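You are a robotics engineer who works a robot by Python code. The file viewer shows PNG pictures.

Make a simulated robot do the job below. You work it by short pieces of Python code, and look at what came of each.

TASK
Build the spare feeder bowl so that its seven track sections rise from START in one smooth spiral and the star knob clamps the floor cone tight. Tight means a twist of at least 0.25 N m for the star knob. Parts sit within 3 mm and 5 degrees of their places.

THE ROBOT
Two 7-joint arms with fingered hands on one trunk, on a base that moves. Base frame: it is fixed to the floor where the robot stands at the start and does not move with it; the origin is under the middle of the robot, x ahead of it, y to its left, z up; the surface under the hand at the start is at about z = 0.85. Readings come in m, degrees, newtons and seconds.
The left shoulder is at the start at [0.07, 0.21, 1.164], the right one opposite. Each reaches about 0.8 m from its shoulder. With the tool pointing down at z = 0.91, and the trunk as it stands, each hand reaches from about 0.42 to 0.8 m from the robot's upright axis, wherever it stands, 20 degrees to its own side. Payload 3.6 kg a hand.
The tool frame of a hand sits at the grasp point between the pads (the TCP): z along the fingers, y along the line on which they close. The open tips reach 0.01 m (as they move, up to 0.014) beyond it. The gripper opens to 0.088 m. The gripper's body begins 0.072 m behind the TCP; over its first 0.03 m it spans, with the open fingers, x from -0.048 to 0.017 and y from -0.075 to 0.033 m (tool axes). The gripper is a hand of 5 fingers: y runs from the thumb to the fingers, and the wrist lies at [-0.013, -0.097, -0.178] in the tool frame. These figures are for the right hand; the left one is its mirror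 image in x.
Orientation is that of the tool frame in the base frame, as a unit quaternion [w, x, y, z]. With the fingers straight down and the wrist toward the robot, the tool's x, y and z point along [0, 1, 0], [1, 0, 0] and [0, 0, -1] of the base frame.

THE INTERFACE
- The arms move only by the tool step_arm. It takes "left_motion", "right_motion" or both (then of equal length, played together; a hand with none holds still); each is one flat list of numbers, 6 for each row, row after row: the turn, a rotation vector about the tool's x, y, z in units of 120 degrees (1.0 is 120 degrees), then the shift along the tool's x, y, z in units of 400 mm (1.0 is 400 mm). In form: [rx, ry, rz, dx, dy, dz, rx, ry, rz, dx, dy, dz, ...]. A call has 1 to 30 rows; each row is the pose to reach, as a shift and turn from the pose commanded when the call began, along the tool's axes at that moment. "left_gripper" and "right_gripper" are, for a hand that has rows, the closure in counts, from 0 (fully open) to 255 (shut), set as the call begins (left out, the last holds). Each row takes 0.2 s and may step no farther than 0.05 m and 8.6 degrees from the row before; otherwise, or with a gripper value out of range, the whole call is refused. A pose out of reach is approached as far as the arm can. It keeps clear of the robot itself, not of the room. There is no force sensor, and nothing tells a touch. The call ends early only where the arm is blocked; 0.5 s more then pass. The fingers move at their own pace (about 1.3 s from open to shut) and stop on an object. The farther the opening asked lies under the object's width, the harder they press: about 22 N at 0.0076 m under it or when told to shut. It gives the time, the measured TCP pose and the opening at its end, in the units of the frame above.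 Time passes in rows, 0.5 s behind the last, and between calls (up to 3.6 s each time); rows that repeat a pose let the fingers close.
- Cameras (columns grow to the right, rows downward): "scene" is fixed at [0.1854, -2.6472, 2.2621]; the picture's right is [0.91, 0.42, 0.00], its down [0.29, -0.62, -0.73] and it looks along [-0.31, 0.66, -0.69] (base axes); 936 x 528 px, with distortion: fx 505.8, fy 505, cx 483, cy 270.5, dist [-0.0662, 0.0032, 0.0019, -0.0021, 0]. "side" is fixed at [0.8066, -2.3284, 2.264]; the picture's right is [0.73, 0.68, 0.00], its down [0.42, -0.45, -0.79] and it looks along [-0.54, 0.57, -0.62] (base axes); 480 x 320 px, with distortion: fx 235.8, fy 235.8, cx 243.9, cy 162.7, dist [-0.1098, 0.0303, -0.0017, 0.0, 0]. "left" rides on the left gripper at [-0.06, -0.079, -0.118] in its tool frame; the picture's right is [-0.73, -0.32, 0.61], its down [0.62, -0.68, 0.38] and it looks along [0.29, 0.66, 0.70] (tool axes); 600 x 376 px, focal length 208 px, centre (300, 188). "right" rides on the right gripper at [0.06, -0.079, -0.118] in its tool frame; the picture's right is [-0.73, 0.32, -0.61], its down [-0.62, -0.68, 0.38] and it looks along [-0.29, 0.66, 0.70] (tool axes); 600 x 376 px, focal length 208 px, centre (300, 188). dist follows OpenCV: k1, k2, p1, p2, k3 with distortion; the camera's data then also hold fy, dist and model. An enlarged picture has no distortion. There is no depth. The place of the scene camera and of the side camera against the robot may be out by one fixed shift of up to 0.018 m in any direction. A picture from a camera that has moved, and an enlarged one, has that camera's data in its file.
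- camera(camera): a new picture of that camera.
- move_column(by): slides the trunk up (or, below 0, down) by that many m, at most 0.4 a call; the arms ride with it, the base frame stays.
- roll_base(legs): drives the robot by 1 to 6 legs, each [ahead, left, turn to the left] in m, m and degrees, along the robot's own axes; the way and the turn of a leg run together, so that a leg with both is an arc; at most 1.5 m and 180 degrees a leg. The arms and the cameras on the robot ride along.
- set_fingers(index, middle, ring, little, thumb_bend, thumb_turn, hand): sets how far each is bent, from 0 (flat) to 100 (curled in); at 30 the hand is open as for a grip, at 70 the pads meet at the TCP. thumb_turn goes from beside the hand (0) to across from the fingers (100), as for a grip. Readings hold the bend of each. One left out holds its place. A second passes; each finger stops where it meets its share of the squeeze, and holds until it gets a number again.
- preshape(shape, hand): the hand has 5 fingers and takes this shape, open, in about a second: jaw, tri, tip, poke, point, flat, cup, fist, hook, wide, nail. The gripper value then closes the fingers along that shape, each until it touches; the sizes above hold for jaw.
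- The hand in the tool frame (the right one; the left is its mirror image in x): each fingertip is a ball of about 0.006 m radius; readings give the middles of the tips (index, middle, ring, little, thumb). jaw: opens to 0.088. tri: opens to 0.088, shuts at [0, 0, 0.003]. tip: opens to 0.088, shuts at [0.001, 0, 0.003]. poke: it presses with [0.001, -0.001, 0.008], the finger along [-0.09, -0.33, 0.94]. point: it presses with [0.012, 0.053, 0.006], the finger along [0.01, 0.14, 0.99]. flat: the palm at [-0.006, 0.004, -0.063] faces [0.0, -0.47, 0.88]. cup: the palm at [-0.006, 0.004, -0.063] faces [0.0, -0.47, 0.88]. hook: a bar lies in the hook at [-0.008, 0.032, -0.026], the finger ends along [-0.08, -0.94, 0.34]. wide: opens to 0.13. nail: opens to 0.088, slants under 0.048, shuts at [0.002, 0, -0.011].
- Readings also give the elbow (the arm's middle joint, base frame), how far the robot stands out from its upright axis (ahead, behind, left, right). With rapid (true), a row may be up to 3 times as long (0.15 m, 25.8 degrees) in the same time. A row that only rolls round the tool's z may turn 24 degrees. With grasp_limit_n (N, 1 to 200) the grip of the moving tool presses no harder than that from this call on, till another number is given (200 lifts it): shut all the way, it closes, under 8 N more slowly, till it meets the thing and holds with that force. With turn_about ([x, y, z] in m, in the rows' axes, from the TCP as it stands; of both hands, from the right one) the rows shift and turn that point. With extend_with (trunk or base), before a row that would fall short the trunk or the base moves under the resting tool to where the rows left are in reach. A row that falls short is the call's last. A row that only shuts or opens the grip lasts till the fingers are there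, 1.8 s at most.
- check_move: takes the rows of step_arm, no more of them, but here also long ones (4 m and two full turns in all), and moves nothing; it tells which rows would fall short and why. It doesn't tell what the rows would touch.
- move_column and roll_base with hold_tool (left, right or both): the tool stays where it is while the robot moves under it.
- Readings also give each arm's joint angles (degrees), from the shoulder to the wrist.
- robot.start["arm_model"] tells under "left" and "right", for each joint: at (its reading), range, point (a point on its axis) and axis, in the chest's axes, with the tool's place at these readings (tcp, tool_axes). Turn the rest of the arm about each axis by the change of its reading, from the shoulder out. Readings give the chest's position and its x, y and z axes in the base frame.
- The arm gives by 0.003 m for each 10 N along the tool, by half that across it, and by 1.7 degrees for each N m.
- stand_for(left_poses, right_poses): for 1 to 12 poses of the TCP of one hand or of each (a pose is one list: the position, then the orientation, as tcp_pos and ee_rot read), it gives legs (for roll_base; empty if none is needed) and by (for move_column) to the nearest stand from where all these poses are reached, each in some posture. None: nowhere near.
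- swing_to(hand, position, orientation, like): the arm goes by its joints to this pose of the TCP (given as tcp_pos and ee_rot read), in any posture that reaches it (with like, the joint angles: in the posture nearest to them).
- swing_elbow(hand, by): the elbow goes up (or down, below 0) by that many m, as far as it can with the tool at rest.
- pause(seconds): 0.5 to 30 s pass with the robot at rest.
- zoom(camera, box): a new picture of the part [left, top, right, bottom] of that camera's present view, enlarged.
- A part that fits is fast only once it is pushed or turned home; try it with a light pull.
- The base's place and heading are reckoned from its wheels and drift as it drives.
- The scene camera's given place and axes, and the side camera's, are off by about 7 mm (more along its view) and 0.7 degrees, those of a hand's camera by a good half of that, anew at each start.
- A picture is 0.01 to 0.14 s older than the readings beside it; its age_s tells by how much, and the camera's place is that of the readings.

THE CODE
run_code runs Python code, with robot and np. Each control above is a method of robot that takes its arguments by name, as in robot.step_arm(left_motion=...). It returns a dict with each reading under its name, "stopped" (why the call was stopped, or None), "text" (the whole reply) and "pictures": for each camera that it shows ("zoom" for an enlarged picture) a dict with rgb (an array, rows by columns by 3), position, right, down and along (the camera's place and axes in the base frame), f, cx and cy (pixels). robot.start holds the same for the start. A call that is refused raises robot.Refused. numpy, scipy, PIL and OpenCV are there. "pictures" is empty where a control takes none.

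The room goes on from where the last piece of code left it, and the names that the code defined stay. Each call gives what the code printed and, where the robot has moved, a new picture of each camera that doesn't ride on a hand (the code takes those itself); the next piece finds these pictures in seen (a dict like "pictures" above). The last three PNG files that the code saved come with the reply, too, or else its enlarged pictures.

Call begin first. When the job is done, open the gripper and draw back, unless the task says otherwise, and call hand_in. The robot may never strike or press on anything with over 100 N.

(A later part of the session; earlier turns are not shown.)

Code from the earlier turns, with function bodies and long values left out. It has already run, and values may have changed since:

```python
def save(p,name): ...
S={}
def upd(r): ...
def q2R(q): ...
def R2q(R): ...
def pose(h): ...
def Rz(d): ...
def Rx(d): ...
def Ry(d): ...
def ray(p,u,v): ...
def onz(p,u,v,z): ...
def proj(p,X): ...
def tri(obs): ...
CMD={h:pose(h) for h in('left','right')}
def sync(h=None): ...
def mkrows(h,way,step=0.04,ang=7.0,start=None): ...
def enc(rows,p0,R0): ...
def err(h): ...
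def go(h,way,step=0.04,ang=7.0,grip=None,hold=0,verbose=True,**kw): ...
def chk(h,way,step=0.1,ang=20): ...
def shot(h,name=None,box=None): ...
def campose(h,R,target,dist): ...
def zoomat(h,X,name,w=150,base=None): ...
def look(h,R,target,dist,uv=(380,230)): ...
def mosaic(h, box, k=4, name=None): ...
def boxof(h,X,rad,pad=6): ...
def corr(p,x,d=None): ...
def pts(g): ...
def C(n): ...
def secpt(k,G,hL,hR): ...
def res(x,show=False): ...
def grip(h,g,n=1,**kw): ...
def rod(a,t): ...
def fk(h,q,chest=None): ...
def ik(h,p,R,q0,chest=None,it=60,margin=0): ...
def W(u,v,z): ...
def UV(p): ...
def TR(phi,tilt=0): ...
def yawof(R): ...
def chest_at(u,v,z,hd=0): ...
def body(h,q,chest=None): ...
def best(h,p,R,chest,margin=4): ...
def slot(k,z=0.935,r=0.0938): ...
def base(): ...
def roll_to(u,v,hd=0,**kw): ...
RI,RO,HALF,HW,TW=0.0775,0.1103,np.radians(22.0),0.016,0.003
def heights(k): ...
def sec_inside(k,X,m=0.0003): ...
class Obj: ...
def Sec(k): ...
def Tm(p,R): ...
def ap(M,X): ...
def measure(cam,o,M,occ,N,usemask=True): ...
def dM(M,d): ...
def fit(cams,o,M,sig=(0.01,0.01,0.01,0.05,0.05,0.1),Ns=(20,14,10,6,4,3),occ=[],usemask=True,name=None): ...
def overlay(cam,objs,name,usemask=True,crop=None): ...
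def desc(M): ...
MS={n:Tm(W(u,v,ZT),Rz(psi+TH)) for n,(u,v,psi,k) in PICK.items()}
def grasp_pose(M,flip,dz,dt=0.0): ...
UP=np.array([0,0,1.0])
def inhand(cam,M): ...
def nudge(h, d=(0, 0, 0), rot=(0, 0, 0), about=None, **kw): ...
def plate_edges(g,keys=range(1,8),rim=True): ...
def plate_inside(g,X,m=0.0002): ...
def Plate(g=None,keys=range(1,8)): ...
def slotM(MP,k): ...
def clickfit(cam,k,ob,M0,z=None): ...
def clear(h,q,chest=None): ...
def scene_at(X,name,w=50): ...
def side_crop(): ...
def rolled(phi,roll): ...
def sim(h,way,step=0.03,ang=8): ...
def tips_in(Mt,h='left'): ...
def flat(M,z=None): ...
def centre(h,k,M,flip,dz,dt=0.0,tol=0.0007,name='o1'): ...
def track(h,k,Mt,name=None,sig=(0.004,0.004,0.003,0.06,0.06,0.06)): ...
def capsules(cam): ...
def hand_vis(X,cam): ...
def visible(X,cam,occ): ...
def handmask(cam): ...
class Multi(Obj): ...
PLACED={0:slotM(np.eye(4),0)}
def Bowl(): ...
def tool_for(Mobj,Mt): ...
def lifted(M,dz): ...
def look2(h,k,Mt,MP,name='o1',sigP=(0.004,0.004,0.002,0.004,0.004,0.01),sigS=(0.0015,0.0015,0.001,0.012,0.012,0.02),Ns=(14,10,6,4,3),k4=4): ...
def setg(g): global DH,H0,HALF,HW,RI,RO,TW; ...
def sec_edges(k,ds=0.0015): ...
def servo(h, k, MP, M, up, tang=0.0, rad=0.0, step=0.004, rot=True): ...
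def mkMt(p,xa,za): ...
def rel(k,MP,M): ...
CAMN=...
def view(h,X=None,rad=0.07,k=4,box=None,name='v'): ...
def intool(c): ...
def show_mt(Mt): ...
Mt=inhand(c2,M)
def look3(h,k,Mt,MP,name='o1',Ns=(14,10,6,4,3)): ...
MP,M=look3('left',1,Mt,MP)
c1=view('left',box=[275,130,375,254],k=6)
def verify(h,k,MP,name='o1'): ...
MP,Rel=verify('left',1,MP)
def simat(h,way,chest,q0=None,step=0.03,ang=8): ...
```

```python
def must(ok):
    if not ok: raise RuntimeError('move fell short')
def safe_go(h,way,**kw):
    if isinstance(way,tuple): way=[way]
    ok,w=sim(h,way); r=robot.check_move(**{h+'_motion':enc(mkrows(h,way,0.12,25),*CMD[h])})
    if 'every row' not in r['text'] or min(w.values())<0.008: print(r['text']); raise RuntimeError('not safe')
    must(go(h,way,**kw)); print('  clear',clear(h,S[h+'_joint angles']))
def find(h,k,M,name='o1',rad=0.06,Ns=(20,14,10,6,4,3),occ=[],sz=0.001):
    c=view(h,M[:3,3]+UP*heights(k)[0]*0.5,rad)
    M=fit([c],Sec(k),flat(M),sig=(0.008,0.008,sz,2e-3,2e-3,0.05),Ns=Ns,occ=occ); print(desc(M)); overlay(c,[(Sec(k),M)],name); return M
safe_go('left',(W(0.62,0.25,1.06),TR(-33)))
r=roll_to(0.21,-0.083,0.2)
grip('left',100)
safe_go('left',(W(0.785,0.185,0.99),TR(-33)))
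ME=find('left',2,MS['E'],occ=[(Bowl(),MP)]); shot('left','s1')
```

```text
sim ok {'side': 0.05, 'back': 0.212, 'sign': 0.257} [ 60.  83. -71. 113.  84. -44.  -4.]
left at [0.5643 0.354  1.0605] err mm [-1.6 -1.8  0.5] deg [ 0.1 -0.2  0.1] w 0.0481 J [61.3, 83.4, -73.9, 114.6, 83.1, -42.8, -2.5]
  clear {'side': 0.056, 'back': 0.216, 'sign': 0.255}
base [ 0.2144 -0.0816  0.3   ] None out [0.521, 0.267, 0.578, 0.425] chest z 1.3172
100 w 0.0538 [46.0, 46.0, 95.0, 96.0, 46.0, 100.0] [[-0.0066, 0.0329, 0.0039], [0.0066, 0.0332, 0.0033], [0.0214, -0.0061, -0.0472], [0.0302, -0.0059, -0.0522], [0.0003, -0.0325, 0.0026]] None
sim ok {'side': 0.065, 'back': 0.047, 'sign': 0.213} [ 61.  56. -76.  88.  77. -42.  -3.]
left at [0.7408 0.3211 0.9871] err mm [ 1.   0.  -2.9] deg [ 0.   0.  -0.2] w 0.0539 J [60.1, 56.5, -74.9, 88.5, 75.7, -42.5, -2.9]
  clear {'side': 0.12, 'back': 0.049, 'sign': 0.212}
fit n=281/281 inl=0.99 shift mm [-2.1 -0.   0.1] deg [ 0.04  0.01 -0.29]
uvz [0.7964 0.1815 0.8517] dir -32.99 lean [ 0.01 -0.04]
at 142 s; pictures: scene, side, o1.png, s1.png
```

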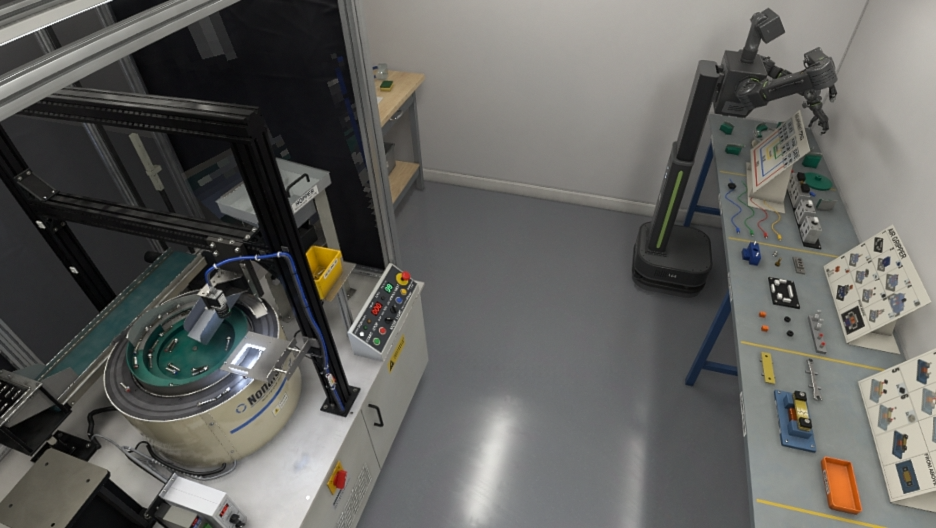

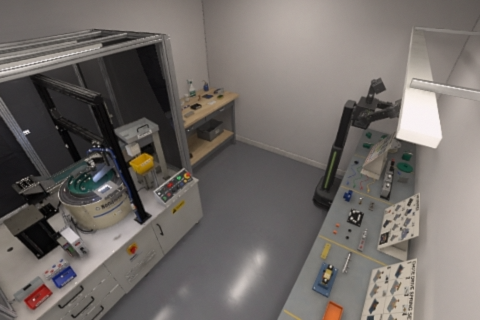

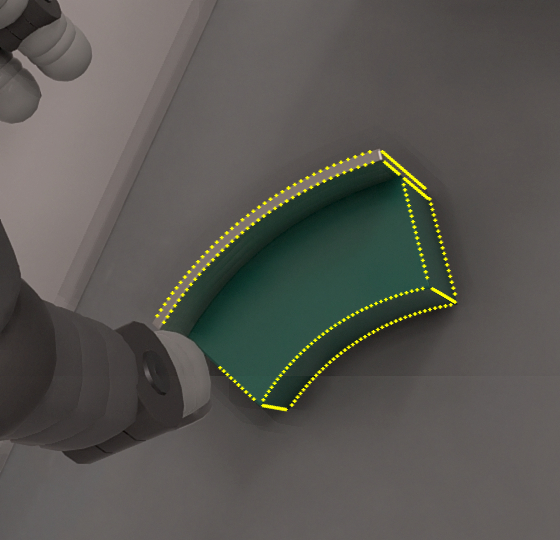

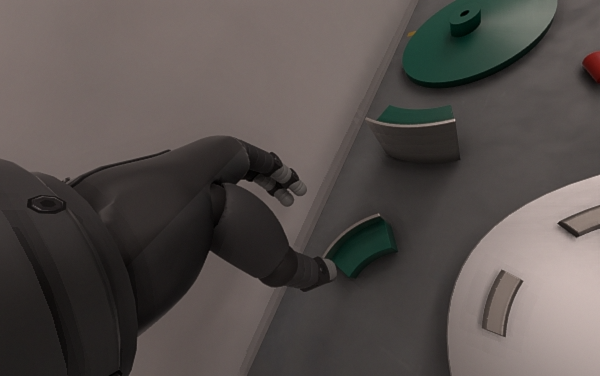

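```python
def descend(h,k,M,flip,dz):
    sync(h); pg,Rg=grasp_pose(M,flip,dz); top=heights(k)[1]+HW-dz
    safe_go(h,(pg+(top+0.018)*UP,Rg),step=0.025)
    M=find(h,k,M,Ns=(14,10,6,4,3),sz=0.0015); pg,Rg=grasp_pose(M,flip,dz)
    p,R=pose(h); d=pg-p; dy=(yawof(Rg)-yawof(R)+180)%360-180; u=UV(d)
    must(nudge(h,(u[0],u[1],0),(0,0,dy),verbose=False)); must(nudge(h,(0,0,u[2]+0.001),step=0.008))
    for it in range(2):
        M=find(h,k,M,Ns=(10,6,4,3),sz=0.002,rad=0.055); pg,Rg=grasp_pose(M,flip,dz); p,R=pose(h); d=pg-p; dy=(yawof(Rg)-yawof(R)+180)%360-180
        print('  off mm',(UV(d)*1000).round(1),'yaw',round(dy,2))
        if np.abs(d).max()<0.0011 and abs(dy)<0.8: break
        if np.abs(d).max()>0.006: raise RuntimeError('far off')
        if it==0: must(nudge(h,UV(d),(0,0,dy),verbose=False))
    Mt=np.linalg.inv(Tm(*pose(h)))@M; show_mt(Mt); return Mt
def track(h,k,Mt,name=None,sig=(0.002,0.002,0.002,0.015,0.015,0.03),Ns=(14,10,6,4,3),kk=5):
    M=Tm(*pose(h))@Mt; c=view(h,M[:3,3]+UP*heights(k)[0]*0.4,0.05,k=4)
    M=fit([c],Sec(k),M,sig=sig,Ns=Ns); Mt=inhand(c,M); print('  ',desc(M),'w',S[h+'_grip_width'],np.array(S[h+'_fingertips'])[[0,1,4]].tolist())
    if name: overlay(c,[(Sec(k),M)],name)
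    return Mt
def clamp(h,k,Mt,F=6):
    grip(h,140,grasp_limit_n=F); grip(h,255,grasp_limit_n=F); upd(robot.pause(seconds=1.5))
    Mt=track(h,k,Mt); tips_in(Mt,h)
    nudge(h,(0,0,0.005),step=0.0025); upd(robot.pause(seconds=1.5))
    return track(h,k,Mt,'o2')
Mt=descend('left',2,ME,0,0.0145)
Mt=clamp('left',2,Mt)
```

```text
sim ok {'side': 0.129, 'back': 0.034, 'sign': 0.221} [ 55.  48. -77.  75.  78. -35. -11.]
left at [0.7527 0.3198 0.9112] err mm [-0.2  0.7 -0.3] deg [-0.1  0.1 -0.2] w 0.0539 J [55.3, 49.1, -77.6, 75.6, 78.1, -34.1, -10.4]
  clear {'side': 0.146, 'back': 0.036, 'sign': 0.237}
fit n=221/221 inl=0.88 shift mm [-0.9 -0.6  0.7] deg [ 0.03 -0.04  0.01]
uvz [0.7955 0.1809 0.8523] dir -32.97 lean [-0.04 -0.03]
left at [0.7536 0.3169 0.8689] err mm [ 1.3 -0.9  0.8] deg [-0.2  0.1  0.1] w 0.0539 J [51.6, 44.9, -77.3, 68.5, 79.6, -30.1, -14.8]
fit n=190/190 inl=0.91 shift mm [ 1.  -0.6  0.8] deg [ 0.01 -0.06 -0.09]
uvz [0.7965 0.1804 0.8523] dir -33.07 lean [-0.06 -0.01]
  off mm [-0.2  1.2 -2.1] yaw -0.44
fit n=192/194 inl=0.92 shift mm [-0.2  0.3  1.2] deg [ 0.02 -0.06 -0.03]
uvz [0.7963 0.1806 0.8528] dir -33.10 lean [-0.06 -0.02]
  off mm [-0.2 -0.2  0.1] yaw -0.15
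in hand mm [-0.2 -1.2 14.5] x axis [-0.003  1.    -0.008] z axis [-0.001 -0.008 -1.   ]
140 w 0.0385 [52.0, 53.0, 95.0, 96.0, 52.0, 100.0] [[-0.0069, 0.0261, 0.0026], [0.0071, 0.0247, 0.0028], [0.0204, -0.0056, -0.0463], [0.0307, -0.0068, -0.0522], [0.0002, -0.0256, 0.0027]] None
255 w 0.0278 [58.0, 58.0, 98.0, 99.0, 57.0, 100.0] [[-0.0073, 0.019, 0.0033], [0.0074, 0.0191, 0.0026], [0.0206, -0.0058, -0.0504], [0.0291, -0.0079, -0.0544], [0.0, -0.0218, 0.0038]] None
fit n=186/187 inl=0.77 shift mm [ 0.6 -0.8  0.4] deg [-0.1  -0.65  0.33]
in hand mm [-0.6 -0.3 14.1] x axis [ 0.003  1.    -0.018] z axis [-0.006 -0.018 -1.   ]
   uvz [0.7971 0.1799 0.8532] dir -32.87 lean [-0.71  0.08] w 0.0276 [[-0.0073, 0.019, 0.0033], [0.0074, 0.0191, 0.0026], [0.0, -0.0218, 0.0038]]
  tip 0 r 112.3 ang -3.4 z 10.4
  tip 1 r 112.5 ang 4.1 z 11.1
  tip 2 r 91.8 ang 13.5 z 69.2
  tip 4 r 71.3 ang 0.6 z 10.6
left at [0.753  0.3191 0.8707] err mm [ 1.2  0.2 -0.3] deg [0.3 0.3 0.2] w 0.0274 J [51.8, 45.1, -77.2, 68.6, 79.8, -30.8, -15.5]
fit n=185/185 inl=0.79 shift mm [-0.1  0.3 -0. ] deg [ 0.91 -0.38 -0.19]
in hand mm [-0.4 -0.6 14.1] x axis [-0.     1.    -0.015] z axis [-0.022 -0.015 -1.   ]
   uvz [0.7969 0.1806 0.8567] dir -33.07 lean [-1.09 -0.83] w 0.0274 [[-0.0073, 0.019, 0.0033], [0.0074, 0.0191, 0.0026], [0.0, -0.0218, 0.0038]]
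at 153 s; pictures: scene, side, o1.png, o2.png
```

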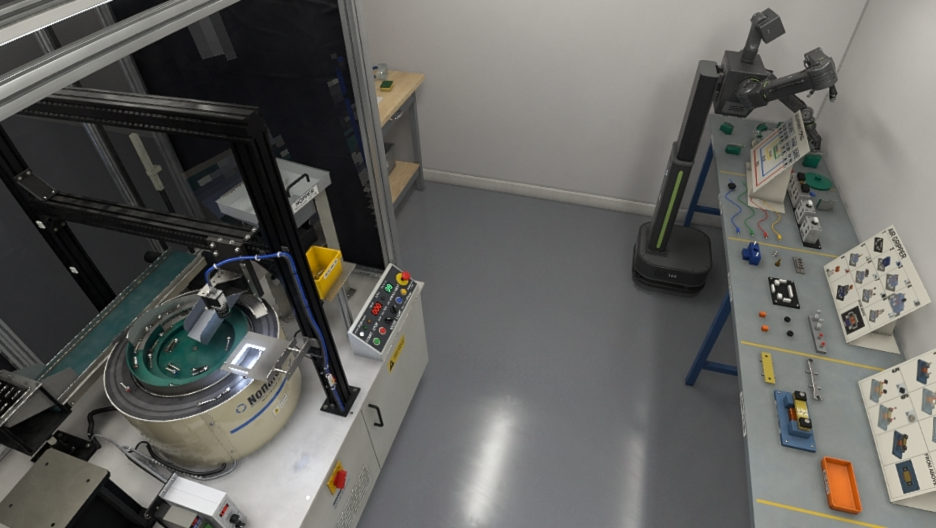

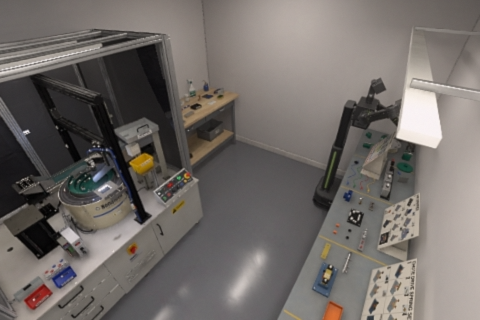

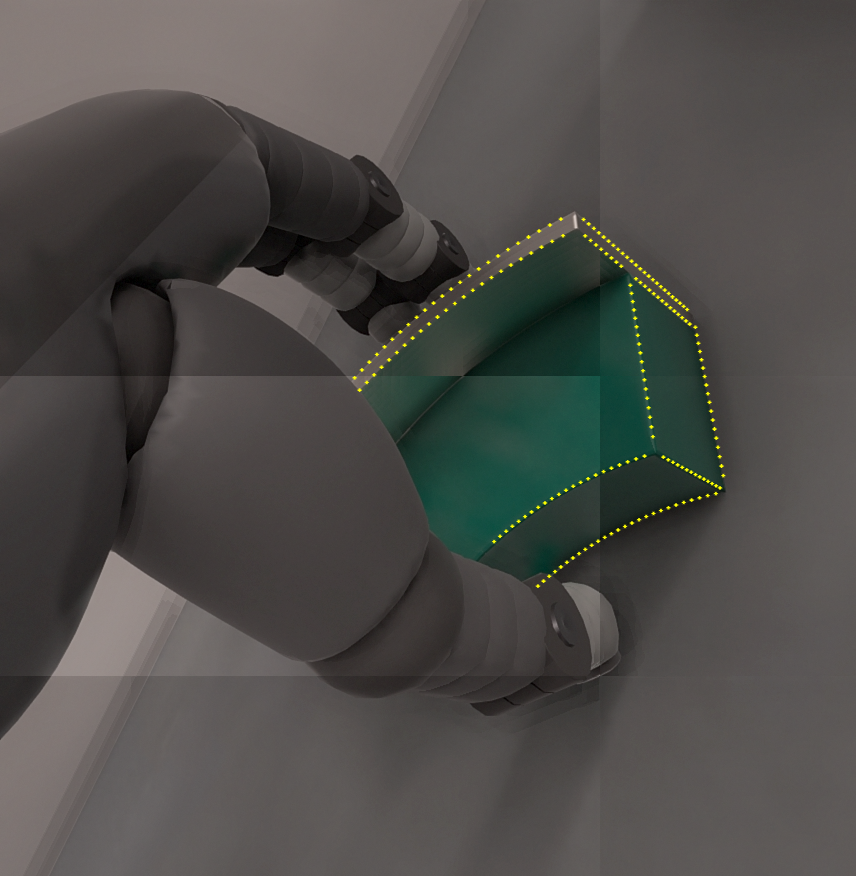

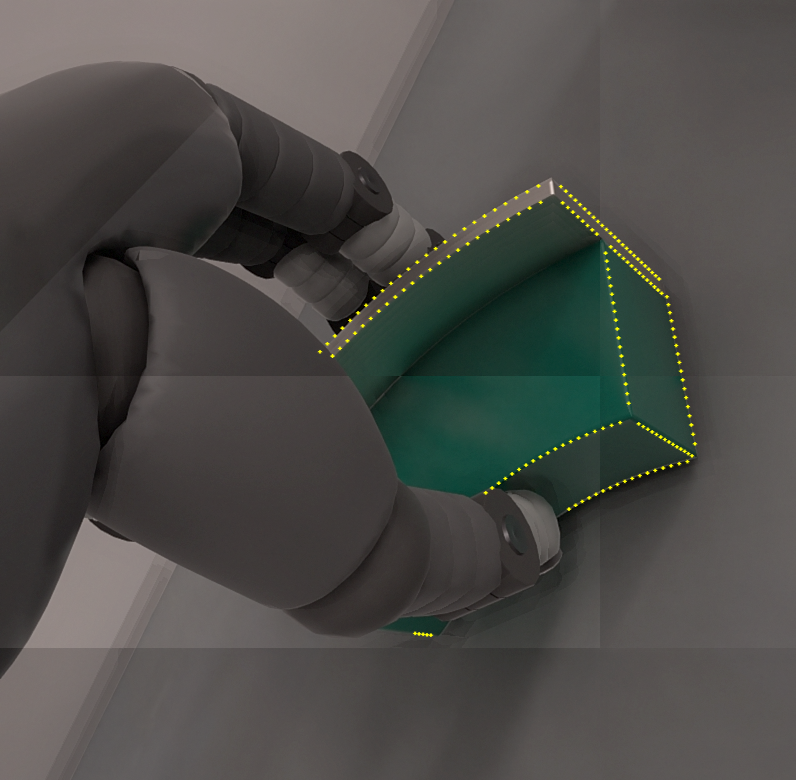

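```python
def held(h='left'):
    if not 0.025<S[h+'_grip_width']<0.034: raise RuntimeError('grip changed %s'%S[h+'_grip_width'])
must(nudge('left',(0,0,0.135),step=0.007)); held()
Mt=track('left',2,Mt)
must(nudge('left',(-0.02,0.06,0),(0,0,25),step=0.01,ang=3)); held()
r=roll_to(0.075,-0.083,0.3); held()
Mt=track('left',2,Mt)
P=tool_for(lifted(slotM(MP,2),0.062),Mt); print(UV(P[0]),yawof(P[1]))
sim('left',[P,tool_for(slotM(MP,2),Mt)]); r=chk('left',[P,tool_for(slotM(MP,2),Mt)])
```

```text
left at [0.7519 0.3201 1.0079] err mm [0.1 1.2 1.9] deg [0.2 0.3 0.2] w 0.0262 J [63.0, 55.4, -74.5, 87.6, 76.8, -45.8, -2.9]
fit n=178/188 inl=0.82 shift mm [-0.4 -0.1 -0.1] deg [-1.68  1.33  0.54]
in hand mm [-0.7 -0.9 14.2] x axis [ 0.009  1.    -0.012] z axis [ 0.015 -0.012 -1.   ]
   uvz [0.7955 0.1818 0.9937] dir -32.51 lean [0.14 0.81] w 0.0262 [[-0.0086, 0.0191, 0.0029], [0.007, 0.0199, 0.0033], [-0.0004, -0.0209, 0.0031]]
left at [0.7228 0.3742 1.008 ] err mm [ 1.3 -0.2  2. ] deg [-0.   0.2  0.1] w 0.0267 J [60.6, 63.9, -74.8, 96.3, 57.0, -47.2, 32.5]
base [ 0.0774 -0.0823  0.3   ] None out [0.621, 0.267, 0.543, 0.425] chest z 1.3163
fit n=186/188 inl=0.88 shift mm [ 0.2 -0.5 -0.4] deg [ 0.74 -0.41  0.72]
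in hand mm [-1.2 -0.6 14.6] x axis [ 0.022  1.    -0.017] z axis [ 0.001 -0.017 -1.   ]
   uvz [0.6398 0.2392 0.9918] dir -6.86 lean [-0.71  0.23] w 0.027 [[-0.007, 0.0197, 0.0031], [0.0065, 0.0189, 0.0032], [-0.0007, -0.0221, 0.003]]
[0.5887 0.2658 0.9983] 88.62101700450097
sim ok {'side': 0.097, 'back': 0.198, 'sign': 0.159} [  94.   38. -136.   87.   71.  -75.  147.]
every row is in reach
left fingertips at the last pose, as now bent (base frame): [[0.537, 0.386, 0.934], [0.523, 0.384, 0.934], [0.511, 0.359, 0.992], [0.503, 0.357, 0.996], [0.537, 0.344, 0.934]]
at 162 s; pictures: scene, side, 519_zoom.png, 520_zoom.png, 521_zoom.png
```

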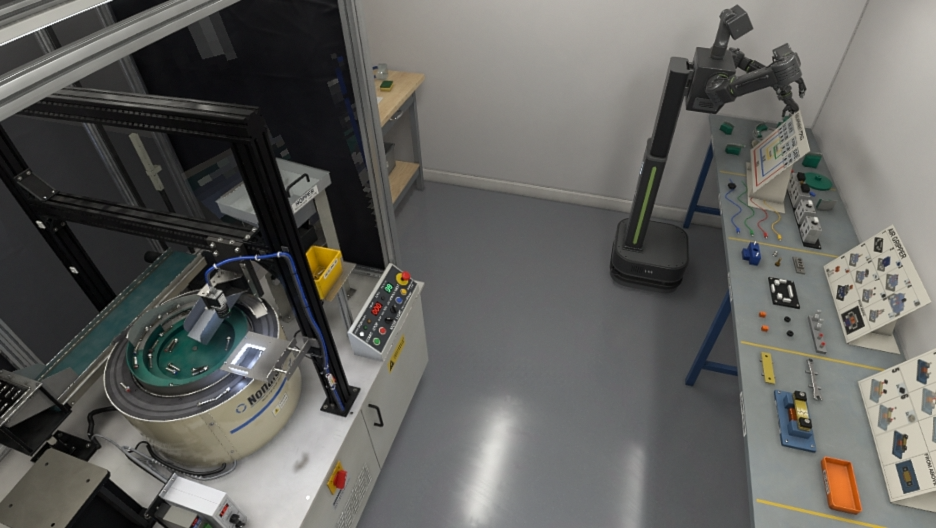

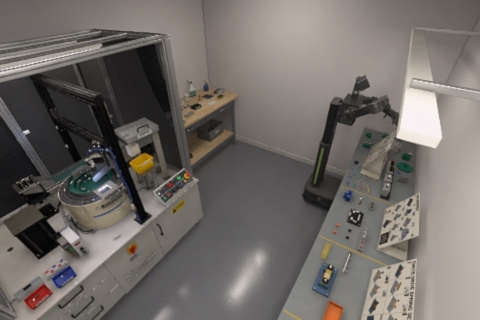

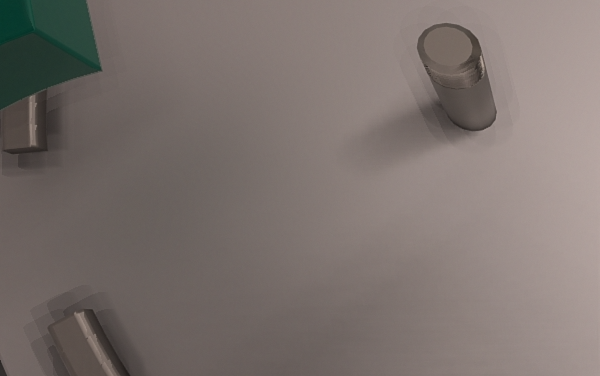

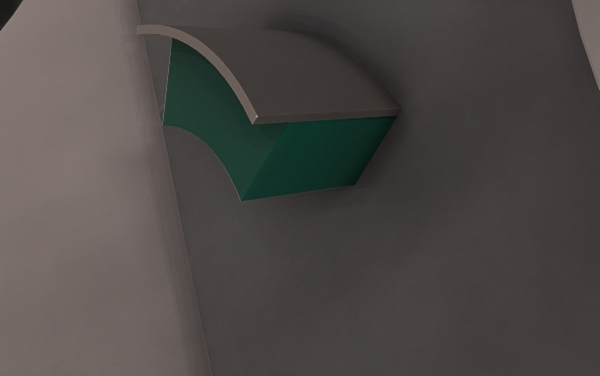

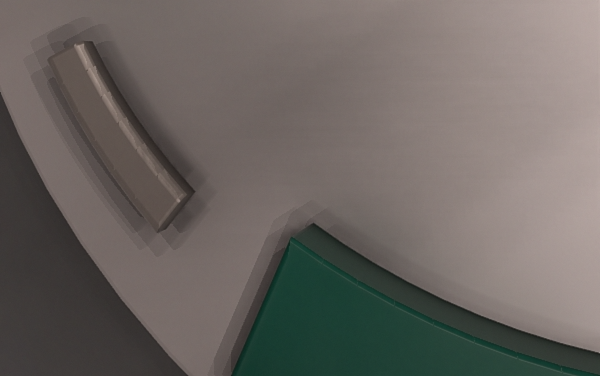

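```python
must(go('left',P,step=0.012,ang=4)); held()
Mt=track('left',2,Mt,'o2')
MP,M=look3('left',2,Mt,MP,Ns=(24,16,10,6,4,3))
```

```text
left at [0.5331 0.3658 0.9998] err mm [ 0.8 -0.1  1.5] deg [ 0.1 -0.3 -0.1] w 0.0268 J [103.5, 41.8, -135.6, 94.4, 73.3, -80.9, 144.4]
fit n=185/189 inl=0.84 shift mm [-0.3 -0.  -0.2] deg [-0.28  0.6   0.55]
in hand mm [-0.9 -0.6 14.8] x axis [ 0.031  0.999 -0.012] z axis [-0.01  -0.012 -1.   ]
   uvz [0.5904 0.2648 0.985 ] dir 90.30 lean [0.26 0.02] w 0.0268 [[-0.007, 0.0197, 0.0031], [0.0065, 0.0189, 0.0032], [-0.0016, -0.0215, 0.0023]]
fit n=495/514 inl=0.79 shift mm [1.9 3.1 1.3] deg [-0.08  0.13  0.19]
plate uvz [0.5915 0.1755 0.9227] dir -179.95 lean [ 0.09 -0.1 ] w 0.0268
REL rad,tang,up mm [-3.22  1.17 62.14] rot deg [0.16 0.12 0.25]
at 167 s; pictures: scene, side, o2.png, o1.png
```

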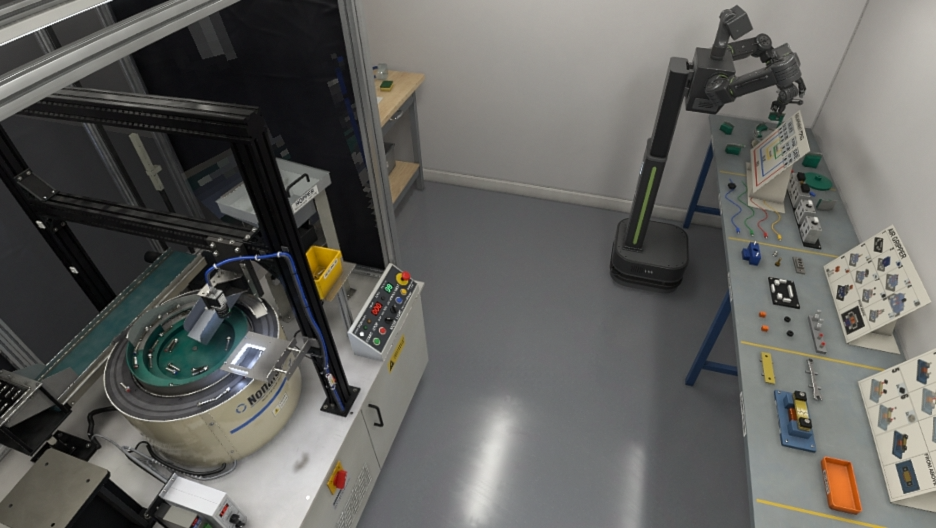

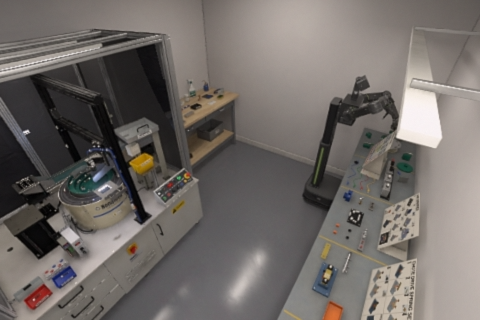

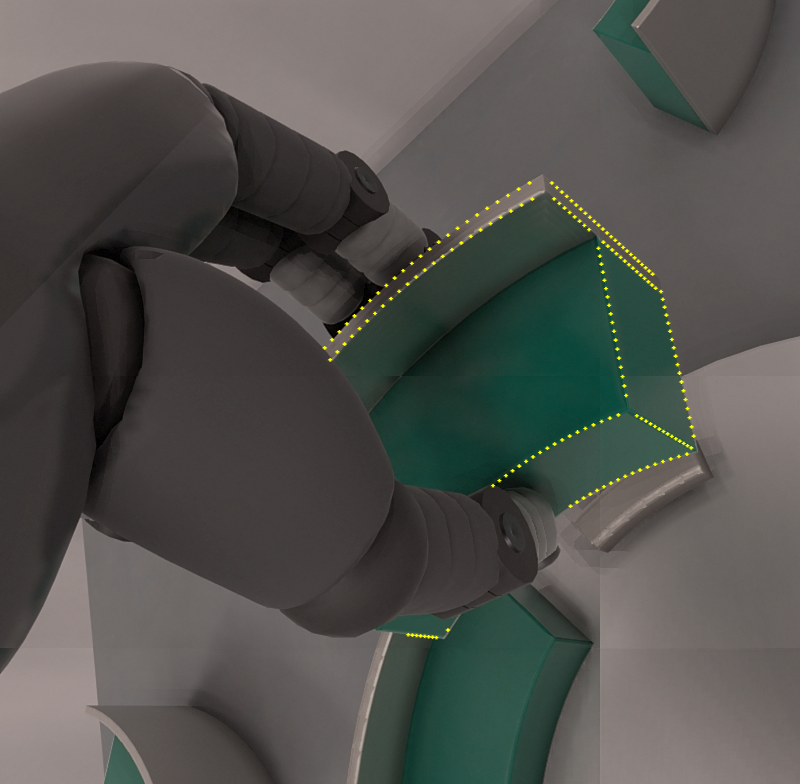

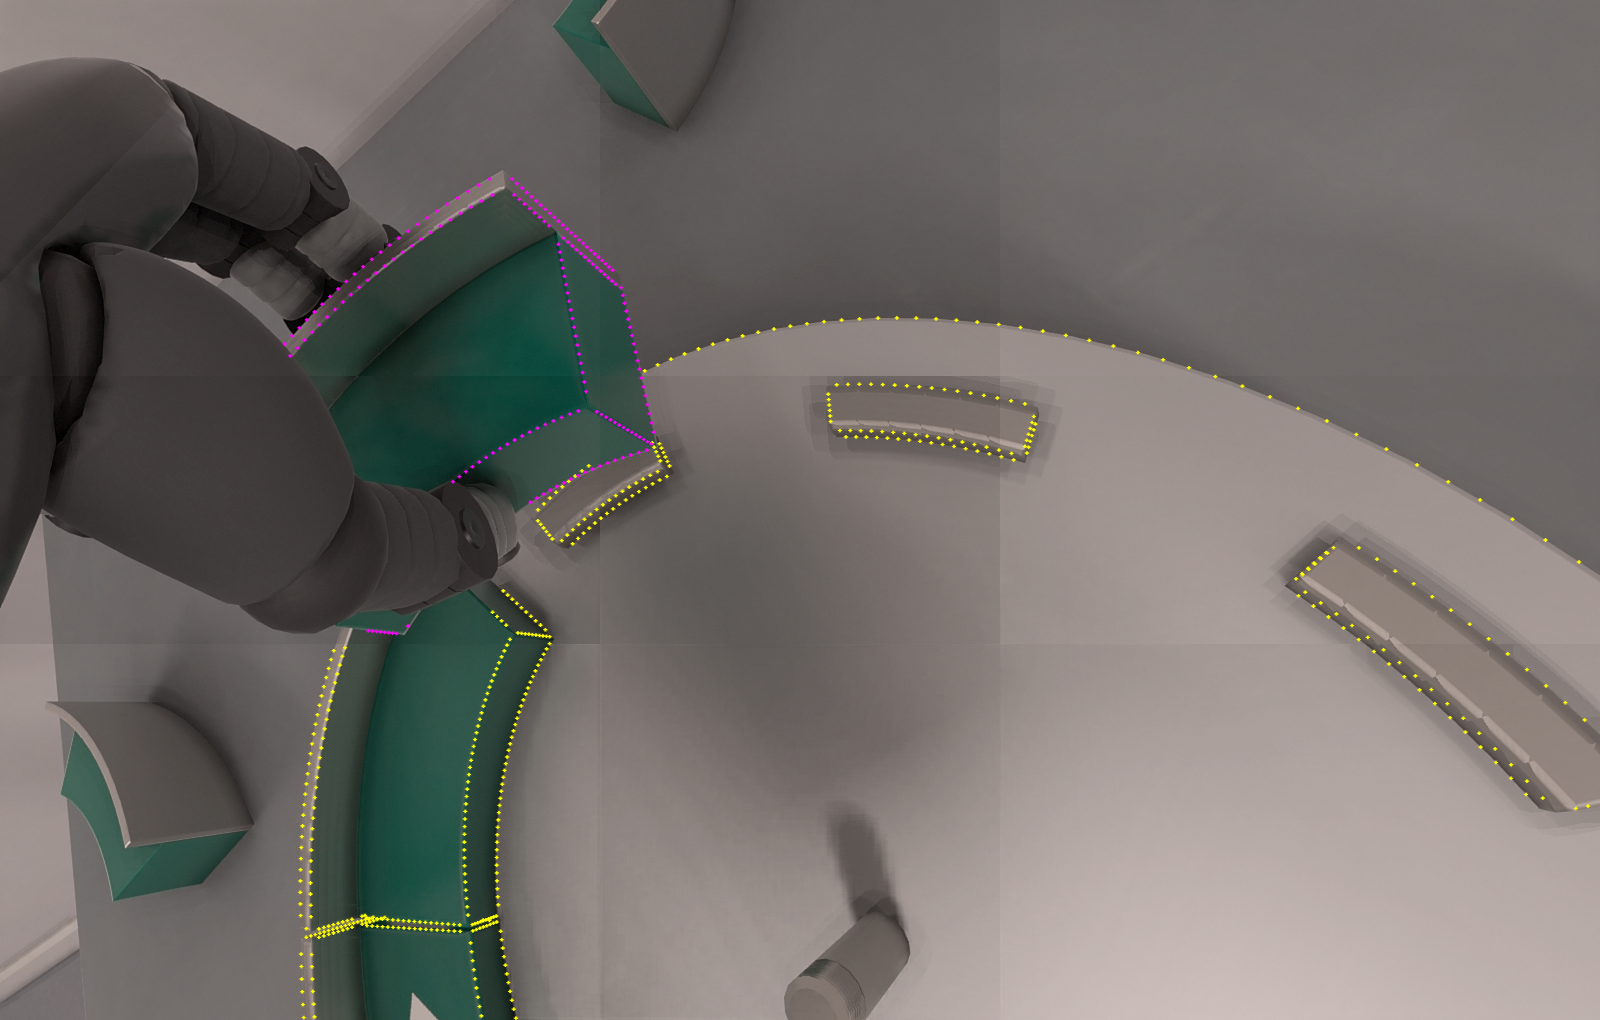

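```python
def look4(h,k,Mt,MP,name='o1',Ns=(14,10,6,4,3),refit=True):
    M=Tm(*pose(h))@Mt
    pts_=ap(MP,np.array([[0.115*np.cos(a),0.115*np.sin(a),z] for a in np.linspace(0,6.28,40) for z in(0,0.04)])); t,R=pose(h); A=R@CAMN[h][1]
    pc=dict(position=t+R@CAMN[h][0],right=A[:,0],down=A[:,1],along=A[:,2],f=207.5,cx=300,cy=188)
    pts_=np.r_[pts_,ap(M,Sec(k).X)]; pts_=pts_[(pts_-pc['position'])@pc['along']>0.03]; uv=proj(pc,pts_)
    bx=[uv[:,0].min()-8,uv[:,1].min()-8,uv[:,0].max()+8,uv[:,1].max()+8]
    if h=='left': bx[0]=max(bx[0],215); bx[2]=min(bx[2],560)
    else: bx[2]=min(bx[2],385); bx[0]=max(bx[0],40)
    c=view(h,box=bx,k=4); B=Bowl()
    MP=fit([c],B,MP,sig=(0.004,0.004,0.002,0.003,0.003,0.01),occ=[(Sec(k),M)],Ns=Ns)
    if refit:
        M=fit([c],Sec(k),M,sig=(0.001,0.001,0.001,0.012,0.012,0.015),occ=[(B,MP)],Ns=(6,4,3)); Mt=inhand(c,M)
    print('plate',desc(MP),'w',S[h+'_grip_width']); rel(k,MP,M)
    overlay(c,[(B,MP),(Sec(k),M)],name); return Mt,MP,M
must(servo('left',2,MP,M,0.038,-0.001,step=0.006)); Mt,MP,M=look4('left',2,Mt,MP)
must(servo('left',2,MP,M,0.018,-0.0012)); Mt,MP,M=look4('left',2,Mt,MP)
must(servo('left',2,MP,M,0.0085,0)); Mt,MP,M=look4('left',2,Mt,MP)
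```

```text
left at [0.5351 0.3693 0.9749] err mm [ 1.3 -0.1  0.7] deg [-0.1 -0.   0.3] w 0.0265 J [99.6, 40.9, -135.4, 91.3, 71.8, -78.7, 144.8]
fit n=400/411 inl=0.75 shift mm [ 0.6 -0.4  0.4] deg [-0.12  0.04 -0.  ]
fit n=164/189 inl=0.87 shift mm [-0.8  0.2 -0.2] deg [-0.05  0.1  -1.32]
in hand mm [-0.1 -0.5 15. ] x axis [ 0.008  1.    -0.011] z axis [-0.011 -0.011 -1.   ]
plate uvz [0.5921 0.1751 0.9232] dir -179.95 lean [0.14 0.01] w 0.0265
REL rad,tang,up mm [ 0.32 -0.09 36.73] rot deg [ 0.35  0.15 -0.95]
left at [0.5341 0.3699 0.9559] err mm [-0.7  0.6  0.4] deg [-0.2 -0.2 -0.2] w 0.027 J [96.8, 39.9, -135.2, 89.6, 70.7, -77.4, 146.4]
fit n=356/362 inl=0.78 shift mm [-0.2  0.9 -0.5] deg [-0.14 -0.05 -0.08]
fit n=170/191 inl=0.88 shift mm [ 0.5 -0.1  0.3] deg [-0.01 -0.13  0.63]
in hand mm [-0.6 -0.6 14.8] x axis [ 0.019  1.    -0.011] z axis [-0.009 -0.011 -1.   ]
plate uvz [0.5919 0.176  0.9227] dir 179.97 lean [0.09 0.16] w 0.027
REL rad,tang,up mm [ 0.03  0.02 18.69] rot deg [-0.2  -0.05  0.22]
left at [0.5335 0.369  0.9464] err mm [-1.4 -0.2  1.1] deg [-0.  -0.2 -0. ] w 0.027 J [95.5, 38.7, -136.3, 87.9, 70.8, -75.7, 146.9]
fit n=345/347 inl=0.79 shift mm [-0.9 -0.3 -0.2] deg [-0.11  0.05  0.13]
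fit n=169/190 inl=0.85 shift mm [-0.6 -0.6  0.7] deg [ 0.09  1.07 -0.45]
in hand mm [-0.1 -1.3 14.1] x axis [ 0.011  1.    -0.013] z axis [-0.028 -0.012 -1.   ]
plate uvz [0.591  0.1756 0.9225] dir -179.90 lean [0.13 0.26] w 0.027
REL rad,tang,up mm [-0.97  0.23 10.22] rot deg [ 0.92 -0.37 -0.36]
at 172 s; pictures: scene, side, o1.png
```

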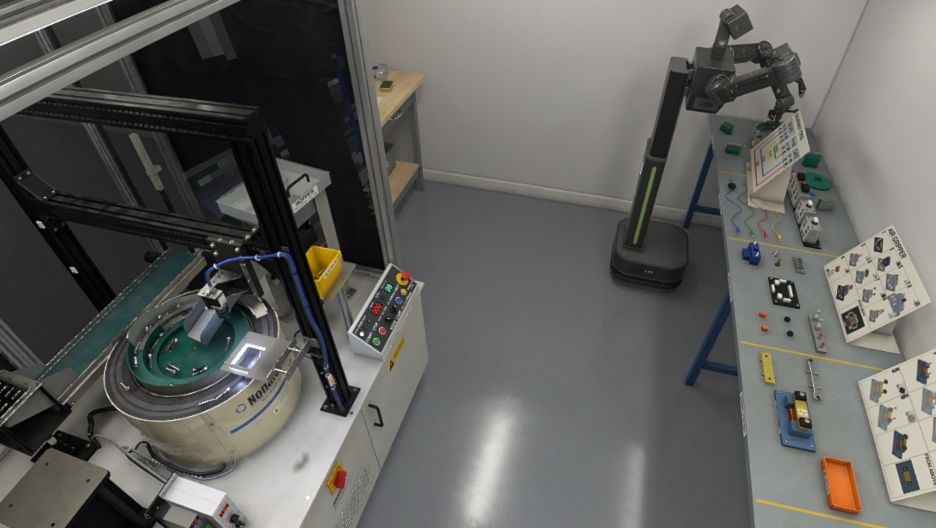

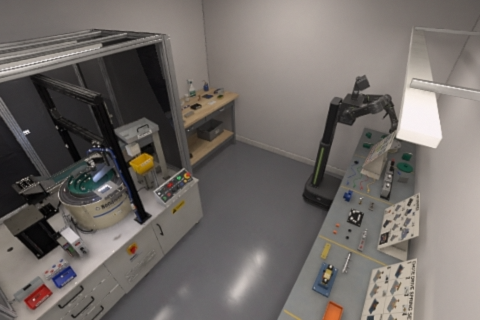

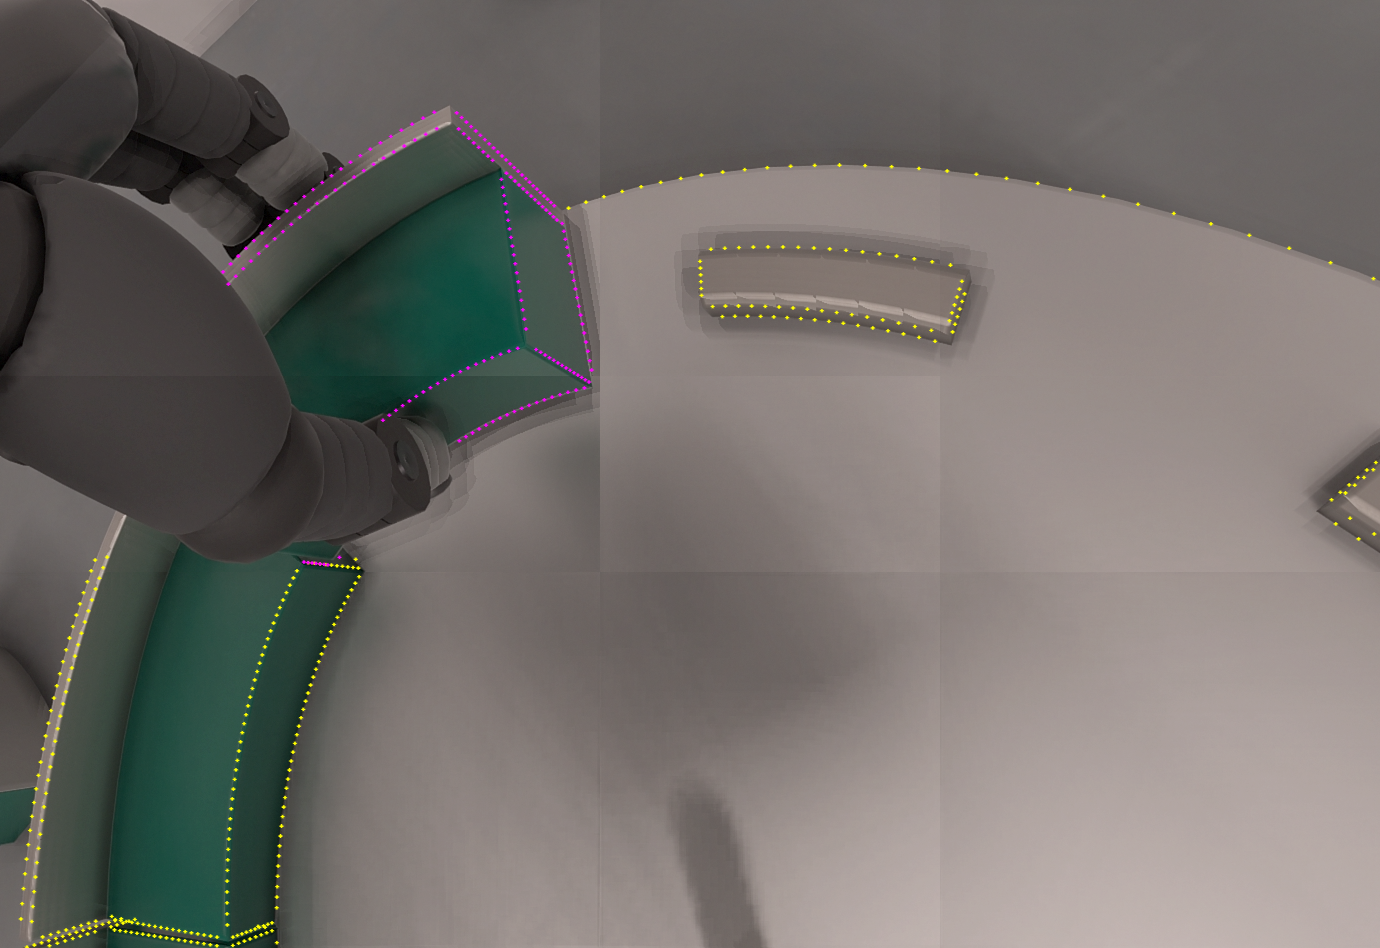

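```python
must(servo('left',2,MP,M,0.0075,0,rad=-0.0002,step=0.0015,rot=False)); Mt,MP,M=look4('left',2,Mt,MP)
must(servo('left',2,MP,M,0.003,0,step=0.0015,rot=False)); Mt,MP,M=look4('left',2,Mt,MP)
```

```text
left at [0.5342 0.3705 0.9429] err mm [-0.8  0.5  0.3] deg [-0.1 -0.1 -0. ] w 0.0269 J [94.9, 38.6, -136.1, 87.3, 70.7, -75.5, 146.7]
fit n=290/292 inl=0.80 shift mm [ 0.5  0.1 -0.1] deg [-0.06 -0.02 -0.09]
fit n=172/191 inl=0.88 shift mm [ 0.3  0.5 -0.3] deg [-0.26  0.03  0.08]
in hand mm [-0.4 -0.7 14.5] x axis [ 0.013  1.    -0.008] z axis [-0.028 -0.008 -1.   ]
plate uvz [0.5914 0.1757 0.9223] dir -179.99 lean [0.12 0.32] w 0.0269
REL rad,tang,up mm [ 0.77 -0.4   6.63] rot deg [ 1.1  -0.07 -0.19]
left at [0.5331 0.3693 0.9391] err mm [-1.6  0.1  0.2] deg [-0.1 -0.3 -0. ] w 0.0269 J [94.4, 38.3, -136.0, 87.1, 70.5, -75.3, 147.0]
fit n=249/250 inl=0.83 shift mm [-0.9 -0.1 -0.1] deg [-0.02  0.05  0.02]
fit n=175/192 inl=0.87 shift mm [-0.  -0.1  0. ] deg [0.11 0.31 0.03]
in hand mm [-0.4 -0.8 14.5] x axis [ 0.013  1.    -0.01 ] z axis [-0.034 -0.01  -0.999]
plate uvz [0.5905 0.1757 0.9222] dir -179.97 lean [0.16 0.34] w 0.0269
REL rad,tang,up mm [-0.2  -0.06  2.99] rot deg [ 1.25 -0.18 -0.18]
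at 173 s; pictures: scene, side, o1.png
```

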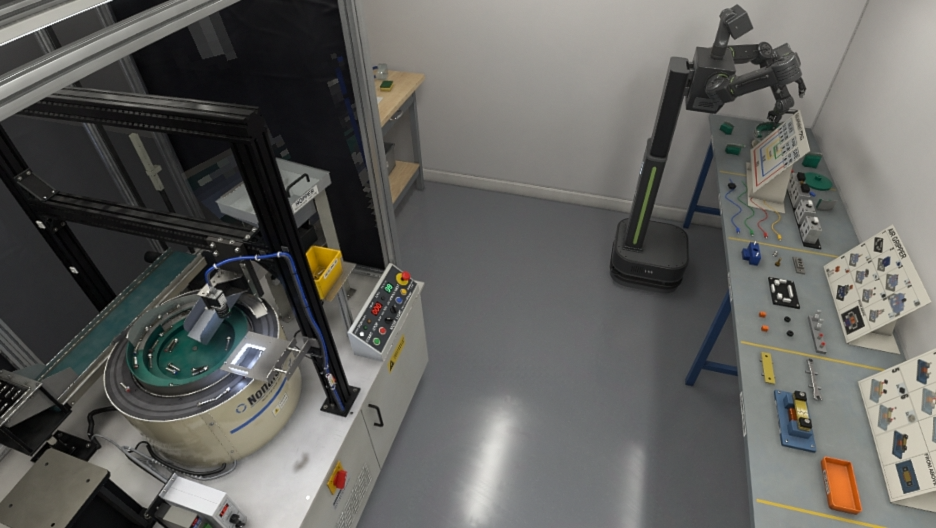

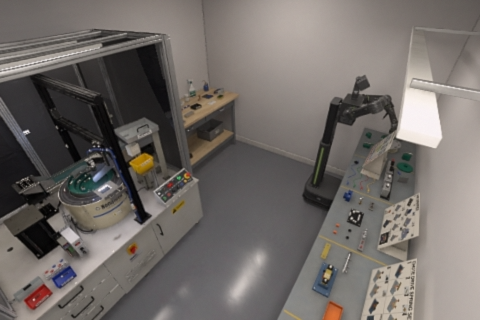

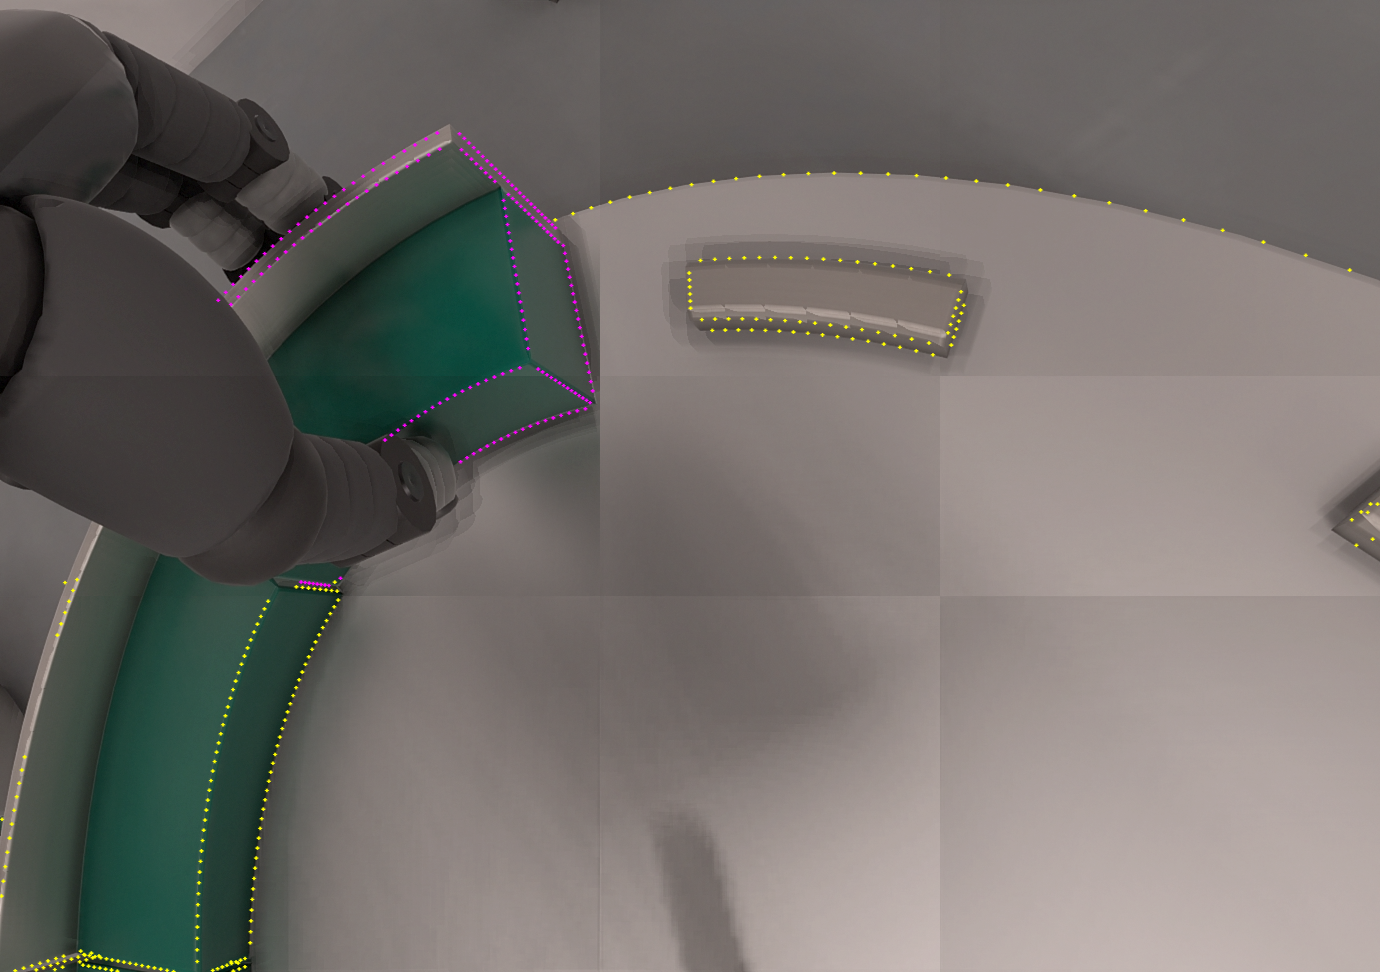

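```python
must(servo('left',2,MP,M,-0.0015,0,step=0.0012,rot=False)); Mt,MP,M=look4('left',2,Mt,MP)
grip('left',115)
must(nudge('left',(0,0,0.04),step=0.008)); must(nudge('left',(0,0,0.02)))
safe_go('left',(W(0.53,0.24,1.06),TR(10)))
MP,Rel=verify('left',2,flat(MP,0.9218))
```

```text
left at [0.5351 0.3697 0.9363] err mm [0.5 0.4 1.9] deg [-0.  -0.2 -0. ] w 0.0269 J [93.8, 38.0, -135.9, 86.4, 70.4, -75.0, 147.0]
fit n=199/200 inl=0.83 shift mm [1.8 0.  0.3] deg [0.02 0.07 0.21]
fit n=172/190 inl=0.85 shift mm [0.1 0.2 0.4] deg [ 0.22 -0.52 -0.17]
in hand mm [-0.4 -0.5 14. ] x axis [ 0.01   1.    -0.014] z axis [-0.024 -0.014 -1.   ]
plate uvz [0.5924 0.1757 0.9225] dir -179.76 lean [0.24 0.32] w 0.0269
REL rad,tang,up mm [ 0.09 -0.69  0.32] rot deg [ 0.64 -0.5  -0.56]
115 w 0.0477 [48.0, 48.0, 95.0, 97.0, 48.0, 100.0] [[-0.007, 0.0295, 0.004], [0.0069, 0.031, 0.0025], [0.0205, -0.0054, -0.0459], [0.0311, -0.0073, -0.0534], [0.0, -0.0306, 0.0034]] None
left at [0.5334 0.3696 0.9748] err mm [-1.2  0.3  0.4] deg [-0.1 -0.1 -0.1] w 0.0477 J [98.8, 41.0, -134.6, 91.1, 71.3, -79.2, 145.4]
left at [0.5353 0.3702 0.9958] err mm [0.7 0.9 1.4] deg [-0.1 -0.3 -0.1] w 0.0477 J [103.7, 41.4, -136.5, 93.5, 73.8, -80.2, 144.5]
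sim ok {'side': 0.07, 'back': 0.223, 'sign': 0.163} [ 127.   75. -147.  128.   45.  -54.   79.]
left at [0.4787 0.331  1.0603] err mm [-0.4  0.9  0.3] deg [ 0.1 -0.1 -0.2] w 0.0478 J [108.4, 79.6, -124.9, 128.2, 45.2, -59.1, 73.3]
  clear {'side': 0.064, 'back': 0.309, 'sign': 0.205}
fit n=967/977 inl=0.91 shift mm [-0.8 -2.  -0.5] deg [ 0.1   0.09 -0.26]
fit n=244/246 inl=0.98 shift mm [ 0.  -0.6  1.1] deg [0.3  0.27 0.02]
REL rad,tang,up mm [-0.61 -0.02  1.12] rot deg [ 0.27 -0.3   0.02]
at 182 s; pictures: scene, side, o1.png, o1raw.png
```

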